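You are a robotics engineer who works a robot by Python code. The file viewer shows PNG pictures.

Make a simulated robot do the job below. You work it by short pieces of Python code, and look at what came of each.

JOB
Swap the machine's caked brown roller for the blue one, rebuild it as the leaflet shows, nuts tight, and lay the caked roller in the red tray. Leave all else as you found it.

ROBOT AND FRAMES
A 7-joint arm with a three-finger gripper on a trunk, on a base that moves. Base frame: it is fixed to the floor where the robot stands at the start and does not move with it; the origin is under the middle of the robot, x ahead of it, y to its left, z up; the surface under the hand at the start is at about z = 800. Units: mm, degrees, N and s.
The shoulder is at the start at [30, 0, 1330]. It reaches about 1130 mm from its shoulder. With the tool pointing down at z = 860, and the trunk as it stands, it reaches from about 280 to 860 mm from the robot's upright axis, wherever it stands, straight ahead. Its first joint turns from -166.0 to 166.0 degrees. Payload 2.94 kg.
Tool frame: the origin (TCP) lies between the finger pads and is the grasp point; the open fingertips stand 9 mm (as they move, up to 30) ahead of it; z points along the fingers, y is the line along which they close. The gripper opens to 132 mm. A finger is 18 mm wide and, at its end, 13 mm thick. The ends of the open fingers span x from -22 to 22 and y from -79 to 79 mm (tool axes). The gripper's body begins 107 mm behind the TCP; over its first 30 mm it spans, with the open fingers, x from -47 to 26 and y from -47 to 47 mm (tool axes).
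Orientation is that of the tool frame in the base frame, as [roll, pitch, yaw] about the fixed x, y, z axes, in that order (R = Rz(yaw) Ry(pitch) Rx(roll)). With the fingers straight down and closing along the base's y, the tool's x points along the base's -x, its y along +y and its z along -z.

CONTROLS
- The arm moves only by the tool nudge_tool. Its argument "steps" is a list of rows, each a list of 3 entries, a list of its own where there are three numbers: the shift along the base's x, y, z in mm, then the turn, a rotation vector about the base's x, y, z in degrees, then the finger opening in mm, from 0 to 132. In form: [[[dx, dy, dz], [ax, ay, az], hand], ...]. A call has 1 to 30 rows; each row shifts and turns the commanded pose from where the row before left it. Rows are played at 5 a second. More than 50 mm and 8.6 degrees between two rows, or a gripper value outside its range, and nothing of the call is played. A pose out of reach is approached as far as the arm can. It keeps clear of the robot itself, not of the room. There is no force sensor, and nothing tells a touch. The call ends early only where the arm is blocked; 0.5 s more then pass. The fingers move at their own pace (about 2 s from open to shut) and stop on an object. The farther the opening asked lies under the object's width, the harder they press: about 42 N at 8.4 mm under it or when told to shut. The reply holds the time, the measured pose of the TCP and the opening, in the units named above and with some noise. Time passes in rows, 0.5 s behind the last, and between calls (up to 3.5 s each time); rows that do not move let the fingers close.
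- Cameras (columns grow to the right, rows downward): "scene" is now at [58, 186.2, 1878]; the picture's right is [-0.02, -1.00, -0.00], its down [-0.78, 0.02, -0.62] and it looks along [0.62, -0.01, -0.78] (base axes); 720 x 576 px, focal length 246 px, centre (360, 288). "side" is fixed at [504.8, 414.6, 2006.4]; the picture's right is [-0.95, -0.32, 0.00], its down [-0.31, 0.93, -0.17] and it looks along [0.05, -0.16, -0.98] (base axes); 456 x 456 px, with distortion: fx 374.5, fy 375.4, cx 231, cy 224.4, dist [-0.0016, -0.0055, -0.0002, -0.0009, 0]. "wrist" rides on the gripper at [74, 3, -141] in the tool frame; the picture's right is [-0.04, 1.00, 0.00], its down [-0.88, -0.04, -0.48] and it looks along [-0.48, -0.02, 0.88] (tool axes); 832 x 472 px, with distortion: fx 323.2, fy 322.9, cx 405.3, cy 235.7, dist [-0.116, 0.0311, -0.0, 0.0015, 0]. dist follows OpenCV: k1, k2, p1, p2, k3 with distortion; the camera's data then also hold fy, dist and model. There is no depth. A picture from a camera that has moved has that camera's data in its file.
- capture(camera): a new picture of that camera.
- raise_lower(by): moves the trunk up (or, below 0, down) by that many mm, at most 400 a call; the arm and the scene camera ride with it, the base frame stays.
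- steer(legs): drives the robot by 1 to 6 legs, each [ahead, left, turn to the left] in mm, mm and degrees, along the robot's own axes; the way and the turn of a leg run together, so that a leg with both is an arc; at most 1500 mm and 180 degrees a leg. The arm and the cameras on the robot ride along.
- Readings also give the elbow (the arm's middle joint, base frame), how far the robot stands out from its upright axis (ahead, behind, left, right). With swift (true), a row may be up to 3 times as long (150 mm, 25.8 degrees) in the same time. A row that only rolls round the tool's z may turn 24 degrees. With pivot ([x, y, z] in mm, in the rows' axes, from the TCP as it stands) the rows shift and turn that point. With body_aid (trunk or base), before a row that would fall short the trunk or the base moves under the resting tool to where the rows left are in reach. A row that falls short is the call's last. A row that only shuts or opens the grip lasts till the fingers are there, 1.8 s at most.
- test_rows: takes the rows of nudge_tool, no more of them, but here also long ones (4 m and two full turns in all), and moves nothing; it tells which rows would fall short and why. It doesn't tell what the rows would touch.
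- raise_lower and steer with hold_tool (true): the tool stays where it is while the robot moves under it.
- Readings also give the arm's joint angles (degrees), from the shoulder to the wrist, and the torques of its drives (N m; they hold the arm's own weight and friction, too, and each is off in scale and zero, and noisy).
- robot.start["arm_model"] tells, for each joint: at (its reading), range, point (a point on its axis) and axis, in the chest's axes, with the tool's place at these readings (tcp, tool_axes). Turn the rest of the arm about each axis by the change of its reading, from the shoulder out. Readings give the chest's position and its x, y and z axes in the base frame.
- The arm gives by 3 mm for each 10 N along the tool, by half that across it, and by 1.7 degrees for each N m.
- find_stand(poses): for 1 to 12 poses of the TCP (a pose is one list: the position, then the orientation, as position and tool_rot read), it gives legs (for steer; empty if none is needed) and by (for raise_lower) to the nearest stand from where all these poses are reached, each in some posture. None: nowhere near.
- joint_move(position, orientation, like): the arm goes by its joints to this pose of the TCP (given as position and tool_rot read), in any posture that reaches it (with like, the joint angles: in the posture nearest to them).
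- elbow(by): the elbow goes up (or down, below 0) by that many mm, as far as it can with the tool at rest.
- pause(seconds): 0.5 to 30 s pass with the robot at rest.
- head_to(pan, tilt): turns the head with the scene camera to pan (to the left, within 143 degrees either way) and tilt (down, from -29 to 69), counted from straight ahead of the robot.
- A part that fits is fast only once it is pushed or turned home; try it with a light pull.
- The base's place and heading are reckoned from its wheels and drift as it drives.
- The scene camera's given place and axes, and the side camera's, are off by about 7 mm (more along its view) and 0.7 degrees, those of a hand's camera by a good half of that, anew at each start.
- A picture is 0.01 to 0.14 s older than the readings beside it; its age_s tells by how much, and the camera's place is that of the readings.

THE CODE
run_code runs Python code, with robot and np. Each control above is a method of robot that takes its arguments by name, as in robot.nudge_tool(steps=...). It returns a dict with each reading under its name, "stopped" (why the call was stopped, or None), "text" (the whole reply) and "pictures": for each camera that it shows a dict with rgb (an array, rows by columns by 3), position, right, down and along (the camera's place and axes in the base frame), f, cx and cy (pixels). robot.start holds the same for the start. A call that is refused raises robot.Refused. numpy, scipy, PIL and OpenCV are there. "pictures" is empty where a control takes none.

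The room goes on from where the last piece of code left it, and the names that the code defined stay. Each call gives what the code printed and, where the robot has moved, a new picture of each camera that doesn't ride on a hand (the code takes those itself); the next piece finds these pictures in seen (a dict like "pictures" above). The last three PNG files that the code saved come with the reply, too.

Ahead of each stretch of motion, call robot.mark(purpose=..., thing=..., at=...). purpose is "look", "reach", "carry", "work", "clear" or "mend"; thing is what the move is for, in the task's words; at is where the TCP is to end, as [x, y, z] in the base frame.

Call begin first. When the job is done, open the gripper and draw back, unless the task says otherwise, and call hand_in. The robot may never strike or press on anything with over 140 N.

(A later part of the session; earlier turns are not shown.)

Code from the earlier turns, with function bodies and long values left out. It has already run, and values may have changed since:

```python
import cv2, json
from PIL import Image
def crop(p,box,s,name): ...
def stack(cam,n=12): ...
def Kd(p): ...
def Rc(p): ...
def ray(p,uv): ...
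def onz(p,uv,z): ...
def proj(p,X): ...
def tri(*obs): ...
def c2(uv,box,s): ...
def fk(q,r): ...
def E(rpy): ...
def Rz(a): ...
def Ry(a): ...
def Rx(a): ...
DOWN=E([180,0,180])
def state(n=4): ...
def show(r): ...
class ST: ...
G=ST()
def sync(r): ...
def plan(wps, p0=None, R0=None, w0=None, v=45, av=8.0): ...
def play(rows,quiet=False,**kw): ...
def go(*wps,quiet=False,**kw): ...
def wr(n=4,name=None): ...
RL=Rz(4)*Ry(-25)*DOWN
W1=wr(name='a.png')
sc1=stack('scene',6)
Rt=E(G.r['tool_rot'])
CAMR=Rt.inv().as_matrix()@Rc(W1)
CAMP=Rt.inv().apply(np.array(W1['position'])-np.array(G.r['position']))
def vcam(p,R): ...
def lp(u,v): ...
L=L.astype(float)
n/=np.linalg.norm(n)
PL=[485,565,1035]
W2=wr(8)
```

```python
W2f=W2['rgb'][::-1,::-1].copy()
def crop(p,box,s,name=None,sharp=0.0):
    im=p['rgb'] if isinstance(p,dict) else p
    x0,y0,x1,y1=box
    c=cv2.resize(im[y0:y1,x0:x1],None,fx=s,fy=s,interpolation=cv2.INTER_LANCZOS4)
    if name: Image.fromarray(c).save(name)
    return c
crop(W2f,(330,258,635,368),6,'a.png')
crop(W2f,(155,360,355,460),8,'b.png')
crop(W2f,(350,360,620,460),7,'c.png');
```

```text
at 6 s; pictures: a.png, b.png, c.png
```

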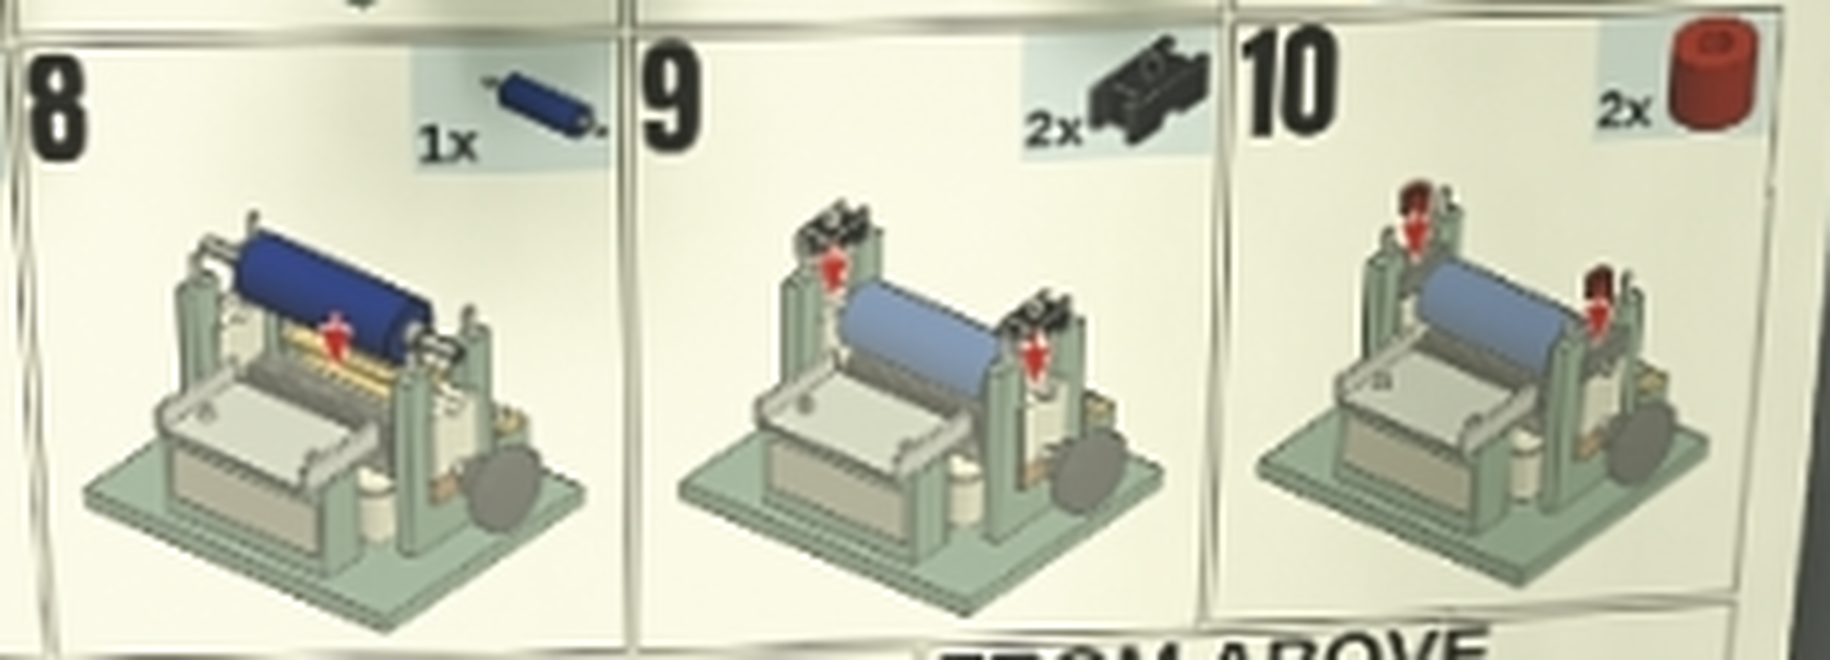

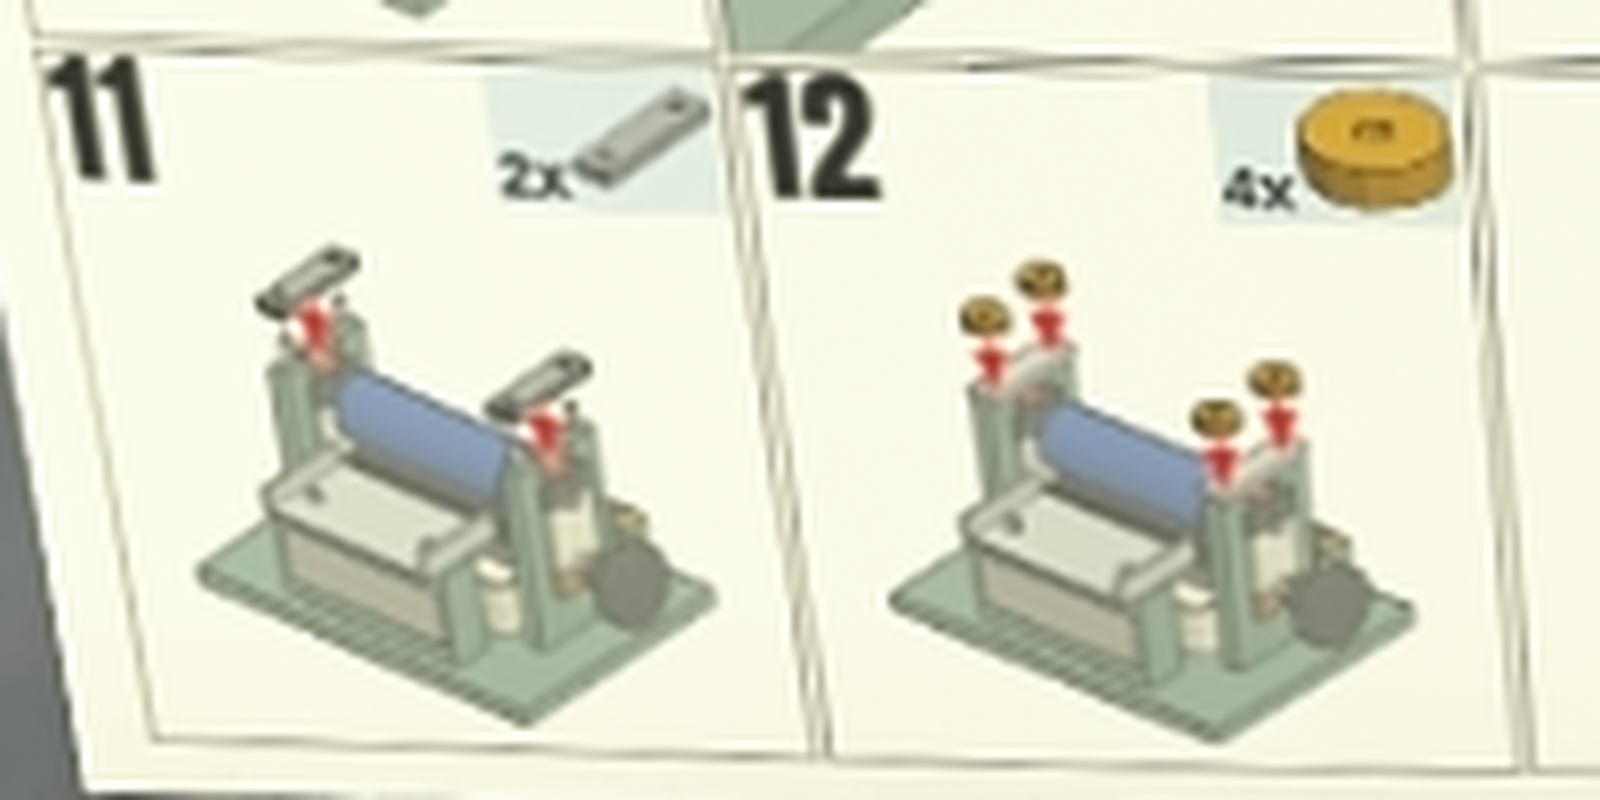

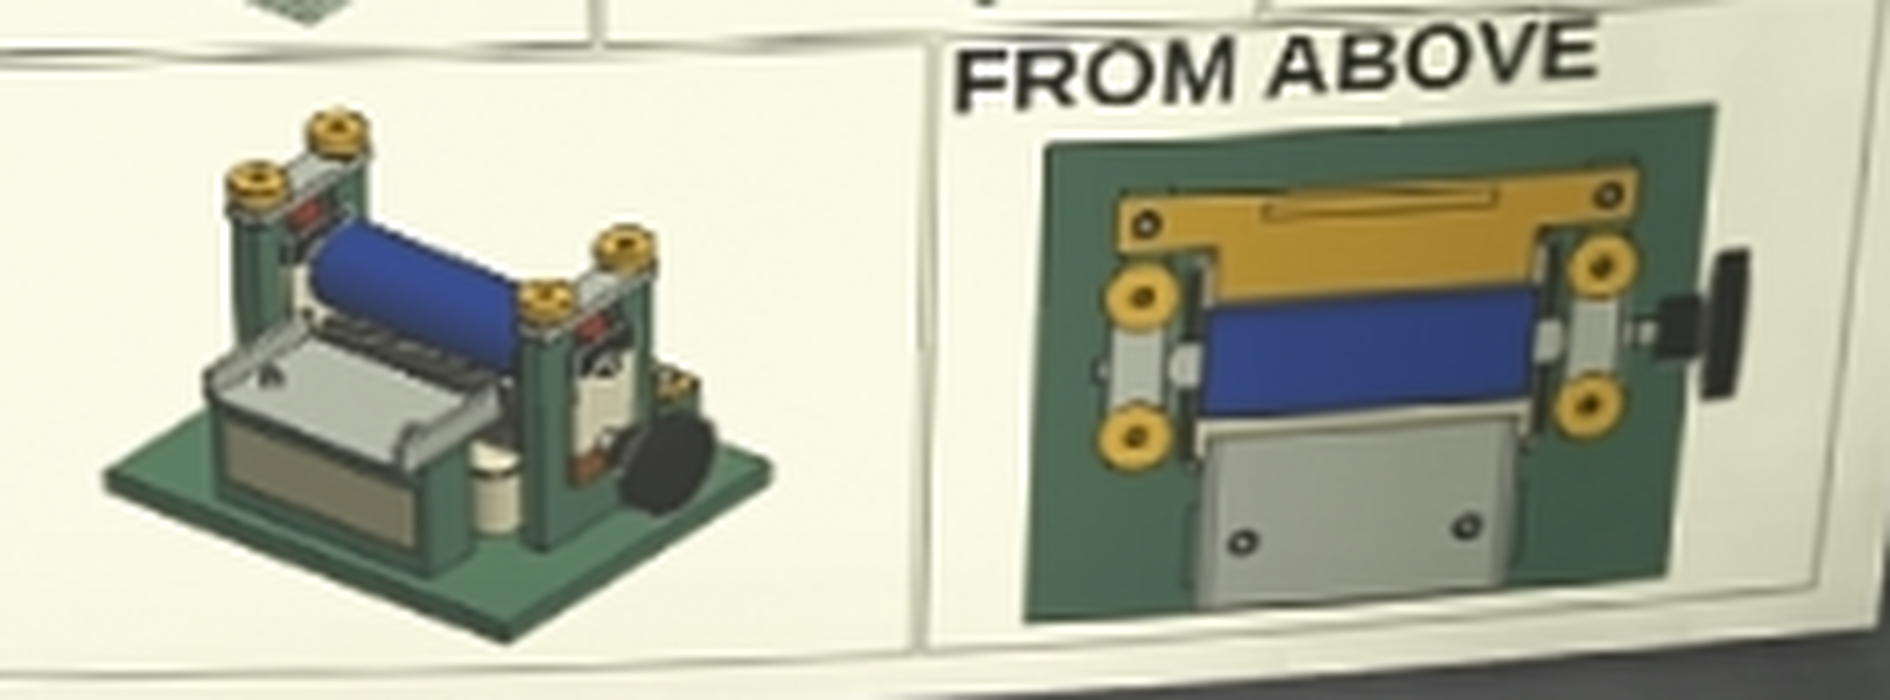

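```python
a=crop(W2f,(495,258,540,290),20); b=crop(W2f,(390,148,435,180),20)
Image.fromarray(np.hstack([a,b])).save('a.png')
crop(W2f,(630,130,760,290),8,'b.png')
crop(W1,(480,230,600,360),9,'c.png');
```

```text
at 6 s; pictures: a.png, b.png, c.png
```

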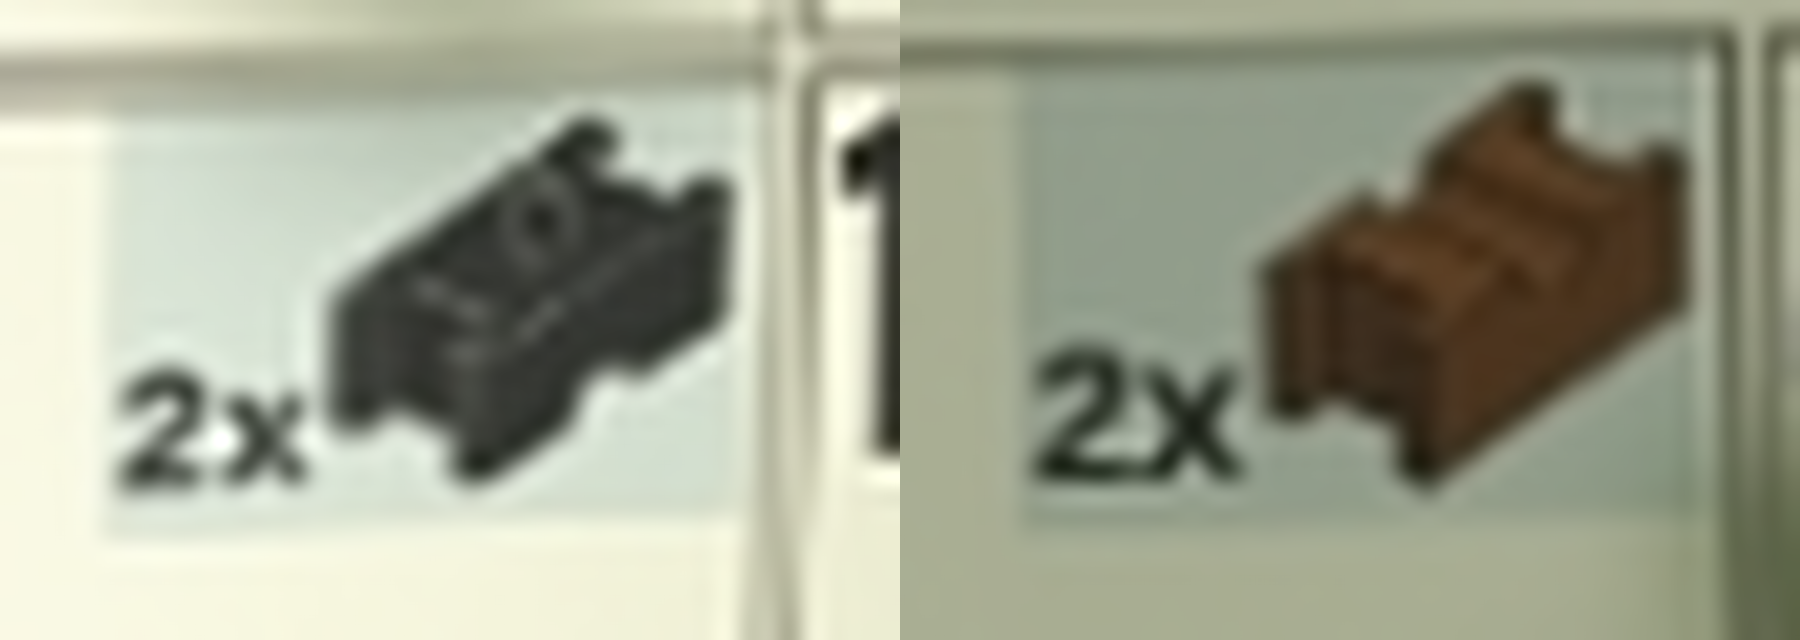

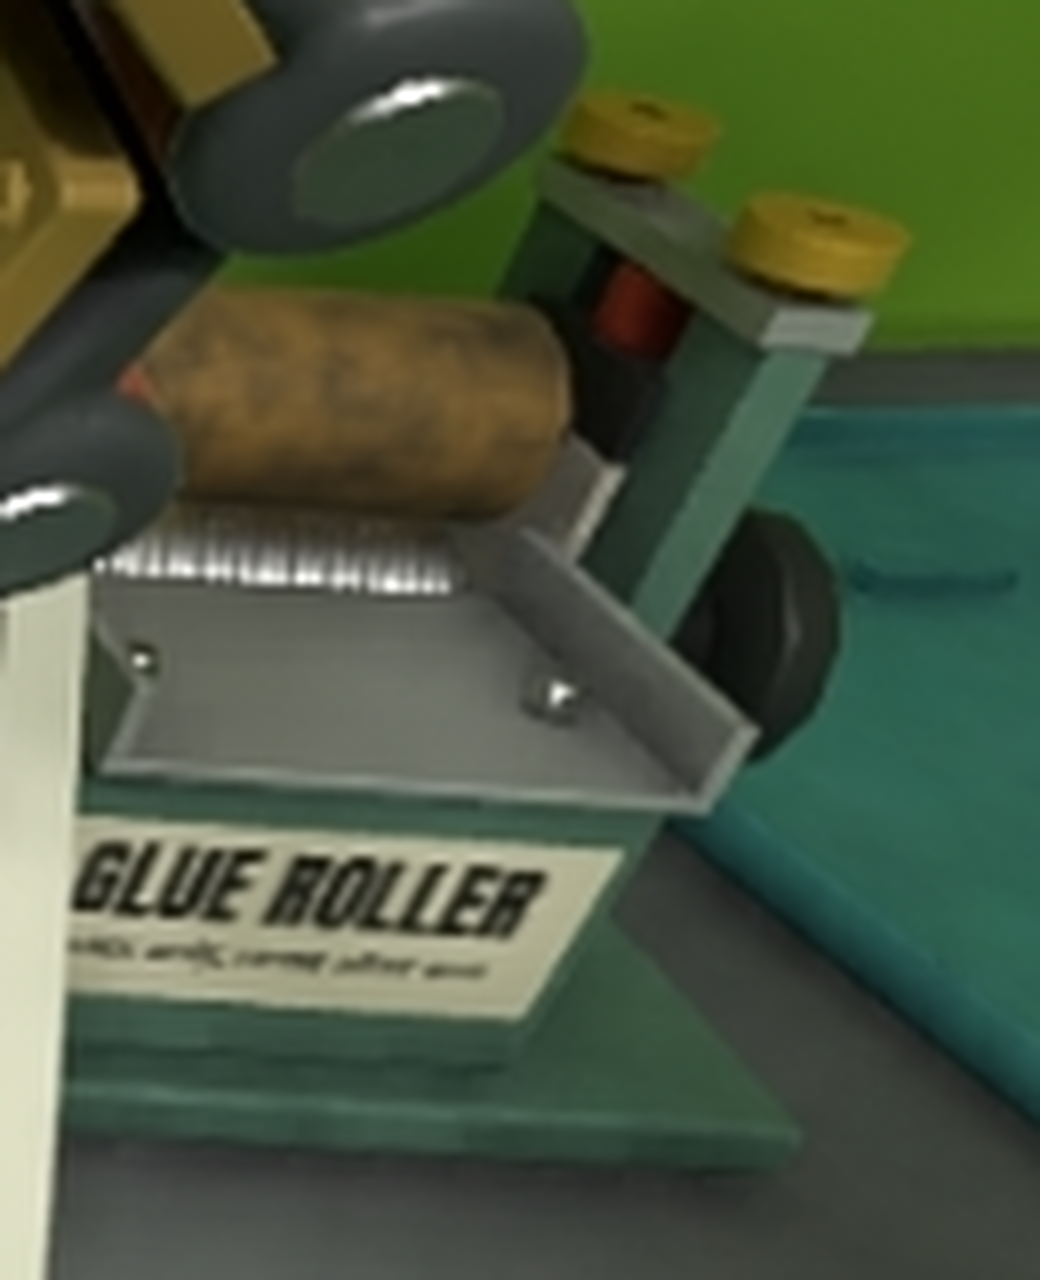

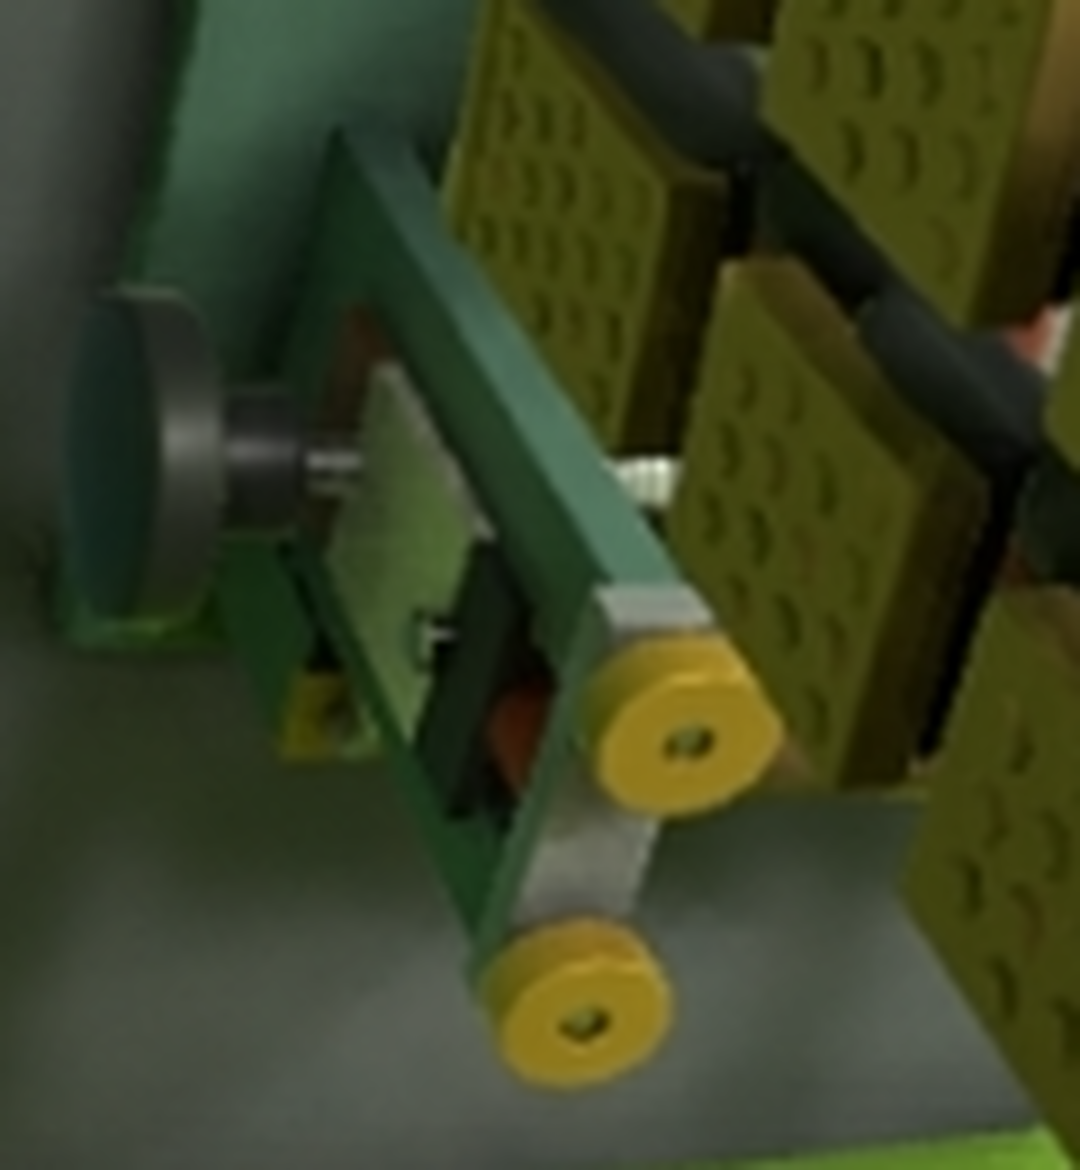

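```python
RM=Rz(-3.8)*DOWN
robot.mark(purpose='reach',thing='nuts',at=[650,215,1065])
go(([505,340,1060],Rz(0)*Ry(-12)*DOWN,132),([545,265,1065],Rz(-1.5)*Ry(-7.5)*DOWN,132),([650,215,1065],RM,132))
W3=wr(8,'a.png'); W3['r']=G.r
r=robot.raise_lower(by=-300,hold_tool=True); show(r); G.r=r
print(fk(r['joint angles'],r))
W4=wr(8); W4['r']=r
crop(W4,(280,180,540,410),6,'b.png');
```

```text
t 9.1 pos [653.1, 214.4, 1067.3] rot [179.9, 0.2, 176.1] w 132.2 stop None
  q [0.9, 12.9, 40.2, 95.2, 0.3, 31.2, 2.6] tau [0.64, -25.87, -17.39, -8.31, 0.06, -0.05, 0.08] elbow [392.9, 218.7, 1670.1] base [108.1, 220.2, -0.3] chest [117.4, 221.8, 1348.6]
  err [ 3.1 -0.6  2.3] [ 0.09 -0.21 -0.1 ]
t 19.0 pos [652.9, 215.0, 1069.2] rot [179.9, 0.0, 176.1] w 132.2 stop None
  q [0.9, -5.6, 30.9, 88.4, 0.2, 65.9, 2.8] tau [0.66, -20.12, -17.58, -12.7, 0.12, 0.0, 0.09] elbow [252.0, 221.5, 1469.8] base [108.1, 220.3, -0.3] chest [113.9, 221.9, 1059.0]
[[ 138.97  222.9   882.11]
 [ 138.9   223.25 1060.11]
 [ 117.04  224.08 1282.65]
 [ 250.14  222.07 1467.07]
 [ 387.78  219.71 1452.07]
 [ 644.8   215.1  1339.31]
 [ 645.27  215.14 1269.31]
 [ 646.74  215.29 1071.31]]
at 19 s; pictures: scene, side, a.png, b.png
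```

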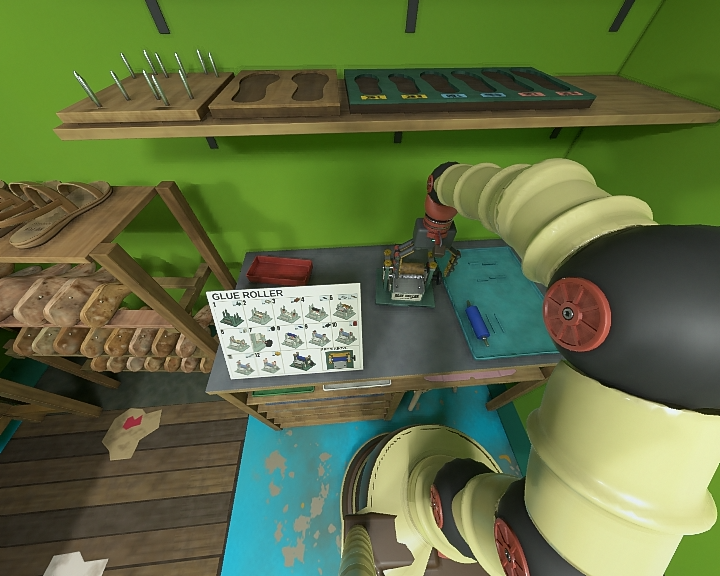

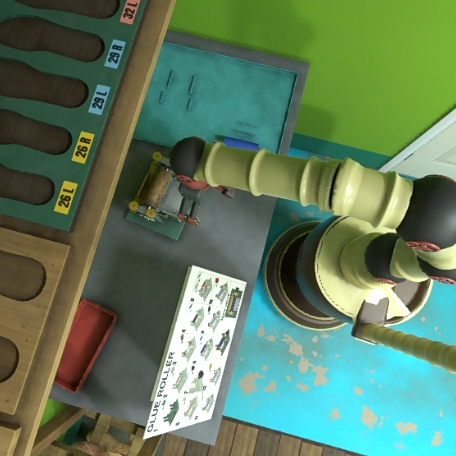

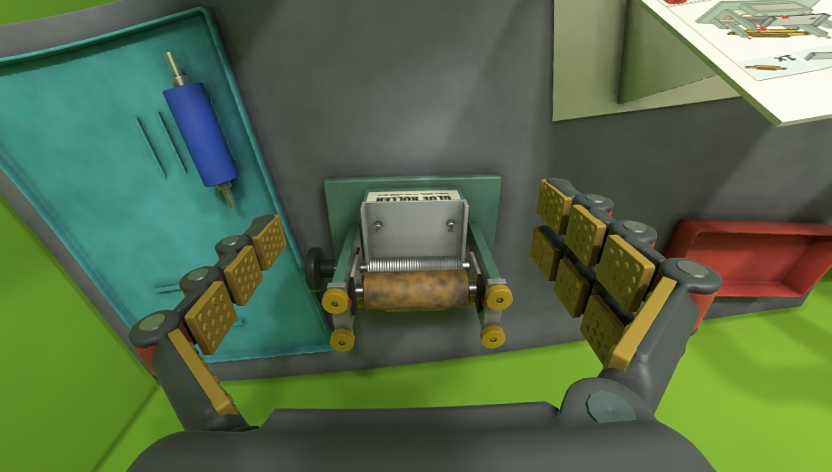

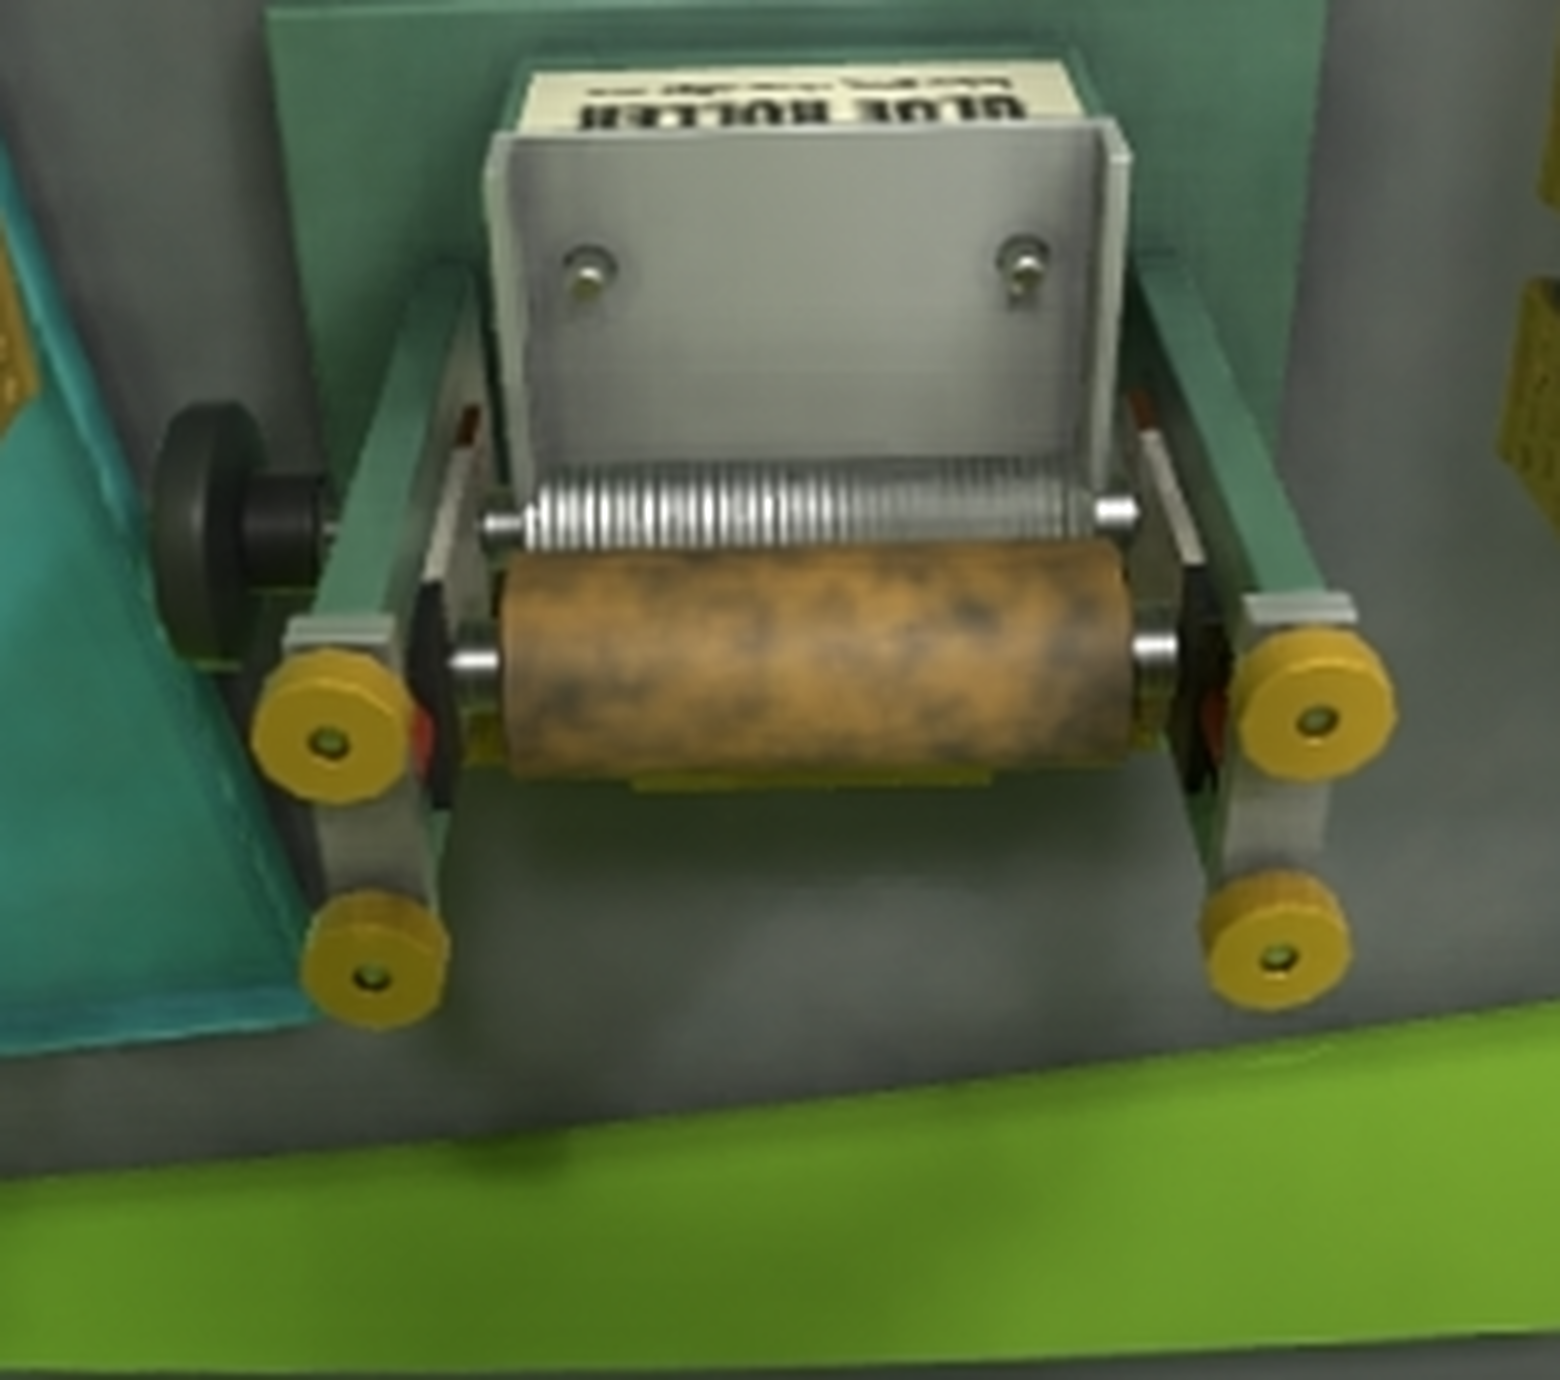

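```python
sc2=stack('scene',6)
b4=(280,180)
o4={'FR':c2((329,741),b4,6),'BR':c2((372,976),b4,6),'FL':c2((1318,720),b4,6),'BL':c2((1279,958),b4,6)}
o1={'FR':c2((688,744),(480,230),9),'BR':c2((584,1024),(480,230),9)}
def unflip(uv): return (831-uv[0],471-uv[1])
o2={'FR':unflip(c2((828,218),(630,130),8)),'BR':unflip(c2((648,109),(630,130),8))}
for k in ('FR','BR'):
    print(k,*tri((W4,o4[k]),(W1,o1[k]),(W2,o2[k])))
zt=tri((W4,o4['FR']),(W1,o1['FR']),(W2,o2['FR']))[0][2]
for k in o4: print(k,onz(W4,o4[k],zt))
for nm,a,b in (('shelfL',(150,243),(55,128)),('shelfLb',(153,247),(60,139)),('26L',(368,211.5),(374,97)),('brk',(398,140),(398,140))):
    print(nm,*tri((sc1,a),(sc2,b)))
print(onz(sc2,(400,123),1440),onz(sc2,(400,133),1415))
o,v=ray(sc2,(398,143)); print(o+v*(1060-o[0])/v[0])
crop(sc2,(340,60,520,330),5,'a.png');
```

```text
FR [774.93 132.23 966.93] [1.19 0.83 1.15]
BR [828.85 127.57 966.78] [1.15 0.91 1.34]
FR [773.73 133.23 966.93]
BR [827.41 128.63 966.93]
FL [787.65 292.36 966.93]
BL [841.49 287.69 966.93]
shelfL [ 688.57  956.56 1438.51] [1.93 1.93]
shelfLb [ 692.69  965.62 1419.33] [0.4 0.4]
26L [ 786.18  368.68 1458.28] [1.92 1.92]
brk [189957.75 -31274.15 -69170.2 ] [83.52 83.52]
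[ 696.32  322.42 1440.  ] [ 719.57  316.26 1415.  ]
[1060.    260.66 1265.8 ]
at 19 s; pictures: a.png
```

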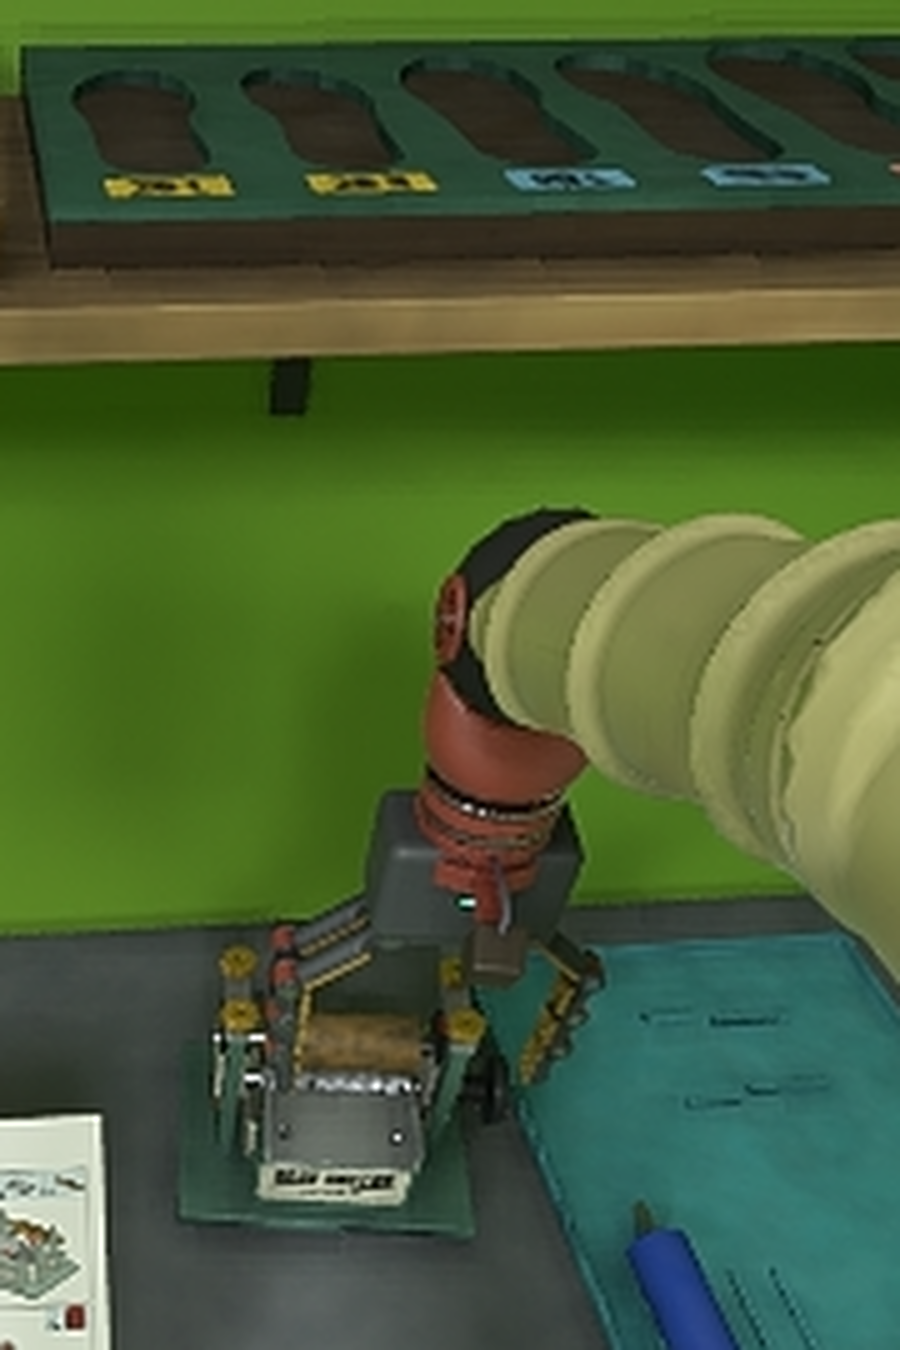

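```python
def RY(psi): return Rz(psi)*DOWN
def snap(name=None,n=6):
    p=wr(n,name); p['r']=G.r; p['cmd']=(G.p.copy(),G.R,G.w); return p
sync(G.r); G.w=132
robot.mark(purpose='reach',thing='front left nut',at=[787.6,292.4,1022])
go(([725,250,1040],RY(-80),132))
W5=snap('a.png')
print(fk(G.r['joint angles'],G.r)[3:6])
go(([787.6,292.4,1022],RY(-159),40),(None,None,40))
W6=snap('b.png')
print(fk(G.r['joint angles'],G.r)[3:6])
```

```text
t 22.2 pos [723.0, 250.3, 1038.1] rot [-179.8, 0.3, 100.3] w 132.2 stop None
  q [-2.9, 5.4, 29.2, 78.7, -0.2, 66.5, 82.6] tau [-0.05, -24.53, -19.22, -13.45, 0.07, -0.01, 0.16] elbow [323.0, 234.6, 1436.6] base [108.1, 220.3, -0.3] chest [115.1, 222.5, 1051.9]
  err [-2.   0.3 -1.9] [-0.33  0.14  0.3 ]
[[ 322.32  233.56 1435.97]
 [ 459.91  240.34 1421.83]
 [ 717.35  252.79 1310.68]]
t 24.7 pos [785.5, 291.8, 1022.2] rot [179.9, -0.1, 21.0] w 39.6 stop None
  q [-6.2, 16.1, 26.2, 69.0, -0.1, 68.4, 165.2] tau [1.1, -28.98, -20.92, -13.72, -0.01, -0.1, 0.03] elbow [380.6, 248.9, 1403.0] base [108.1, 220.3, -0.3] chest [114.4, 222.7, 1052.7]
  err [-2.1 -0.6  0.2] [-0.06 -0.13 -0.  ]
[[ 381.67  250.76 1405.69]
 [ 519.03  265.5  1396.26]
 [ 778.96  293.14 1293.94]]
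at 25 s; pictures: scene, side, a.png, b.png
```

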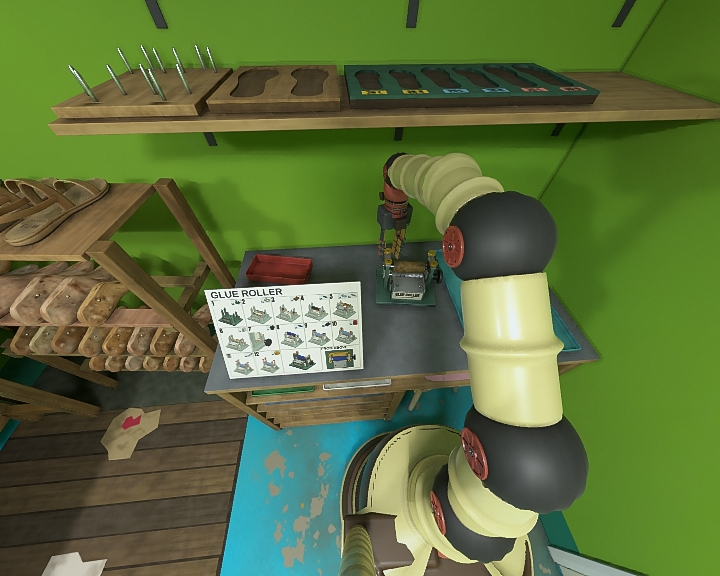

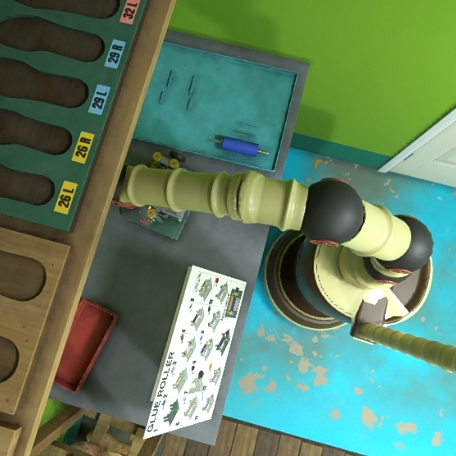

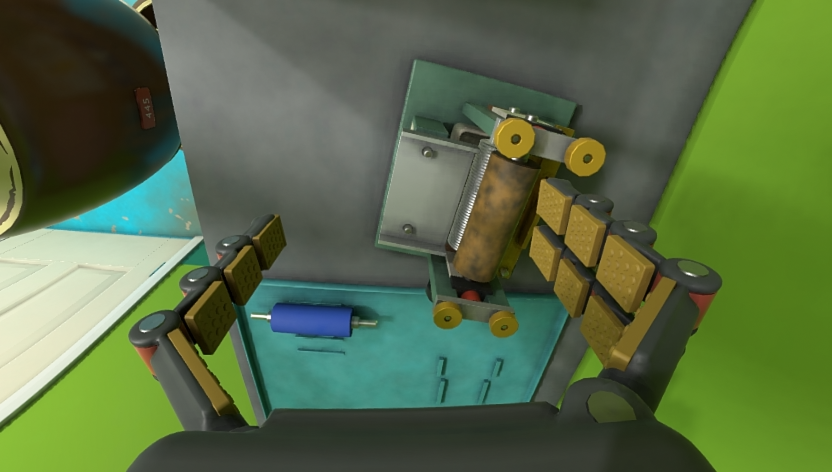

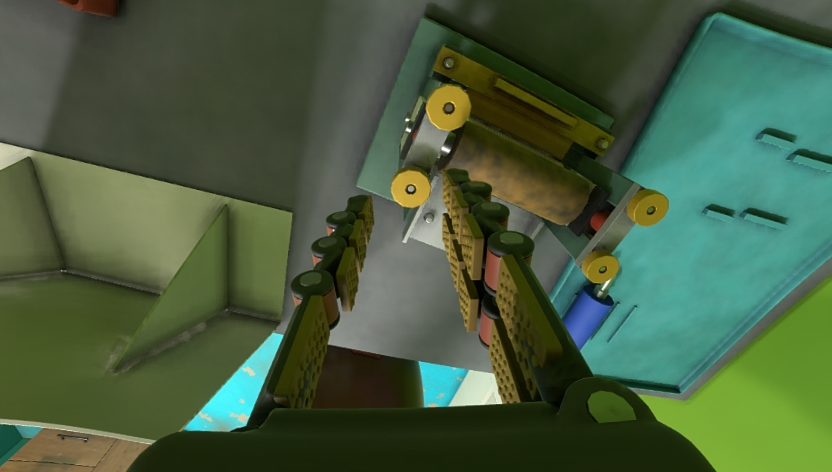

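```python
def grid(p,box,s,name=None,step=10,pts=None,gain=1.0):
    c=crop(p,box,s); c=np.clip(255*(c/255.)**(1/gain),0,255).astype(np.uint8).copy()
    x0,y0,x1,y1=box
    for x in range(int(np.ceil(x0/step))*step,x1,step):
        X=int((x-x0+.5)*s); cv2.line(c,(X,0),(X,8),(255,255,255),1); cv2.putText(c,str(x),(X-12,20),0,.4,(255,255,255),1)
    for y in range(int(np.ceil(y0/step))*step,y1,step):
        Y=int((y-y0+.5)*s); cv2.line(c,(0,Y),(8,Y),(255,255,255),1); cv2.putText(c,str(y),(10,Y+4),0,.4,(255,255,255),1)
    if pts is not None:
        for u,v in pts: cv2.circle(c,(int((u-x0+.5)*s),int((v-y0+.5)*s)),2,(255,0,255),-1)
    if name: Image.fromarray(c).save(name)
    return c
def hole(p,uv,r=7):
    im=p['rgb'].astype(float); u,v=uv
    for it in range(3):
        x0,y0=int(round(u))-r,int(round(v))-r
        c=im[y0:y0+2*r+1,x0:x0+2*r+1]; yel=c[...,0]-c[...,2]
        yy,xx=np.mgrid[y0:y0+2*r+1,x0:x0+2*r+1]; d=np.hypot(xx-u,yy-v)
        ref=np.median(yel[(d>r-2)&(d<=r)]); wgt=np.clip((ref*0.85-yel)/(ref*0.45),0,1)*(d<=r-0.5)
        u,v=(wgt*xx).sum()/wgt.sum(),(wgt*yy).sum()/wgt.sum()
    return np.array([u,v])
OBS={}
OBS['W4']={k:hole(W4,v,6) for k,v in o4.items()}
OBS['W3']={k:hole(W3,v,6) for k,v in {'FR':(335,302),'BR':(342,342),'FL':(500,299),'BL':(493,339)}.items()}
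OBS['W1']={k:hole(W1,v,5) for k,v in o1.items()}
OBS['W2']={k:np.array(v) for k,v in o2.items()}
OBS['W5']={k:hole(W5,v,r) for k,v,r in (('FL',(515,137),8),('BL',(587,156),8),('FR',(447,319),6),('BR',(504,327),6))}
OBS['W6']={k:hole(W6,v,r) for k,v,r in (('FL',(411,189),9),('BL',(448,108),10),('FR',(602,270),6),('BR',(651,210),7))}
print(OBS)
grid(W5,(370,50,620,350),5,'a.png',pts=OBS['W5'].values(),gain=1.3)
grid(W6,(340,10,680,300),5,'b.png',pts=OBS['W6'].values(),gain=1.5);
for k in o4: print(k,*tri(*[(globals()[n],OBS[n][k]) for n in OBS if k in OBS[n]]))
```

```text
{'W4': {'FR': array([334.36, 303.51]), 'BR': array([341.35, 342.66]), 'FL': array([499.13, 299.62]), 'BL': array([492.79, 339.34])}, 'W3': {'FR': array([334.45, 303.53]), 'BR': array([341.34, 342.91]), 'FL': array([499.53, 299.67]), 'BL': array([492.86, 339.46])}, 'W1': {'FR': array([556.28, 311.96]), 'BR': array([544.7 , 343.35])}, 'W2': {'FR': array([ 97.94, 314.19]), 'BR': array([120.44, 327.81])}, 'W5': {'FL': array([515.29, 138.74]), 'BL': array([586.92, 158.06]), 'FR': array([446.85, 318.5 ]), 'BR': array([503.55, 327.2 ])}, 'W6': {'FL': array([410.33, 189.08]), 'BL': array([448.38, 108.17]), 'FR': array([602.34, 269.51]), 'BR': array([650.39, 210.37])}}
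FR [774.78 131.8  967.21] [1.3  1.02 0.52 1.09 0.21 1.21]
BR [828.58 127.09 967.18] [1.21 1.15 0.49 1.27 0.27 1.06]
FL [788.35 290.89 966.89] [1.49 0.76 1.17 1.2 ]
BL [842.19 286.22 966.94] [1.61 0.94 1.   1.14]
at 25 s; pictures: a.png, b.png
```

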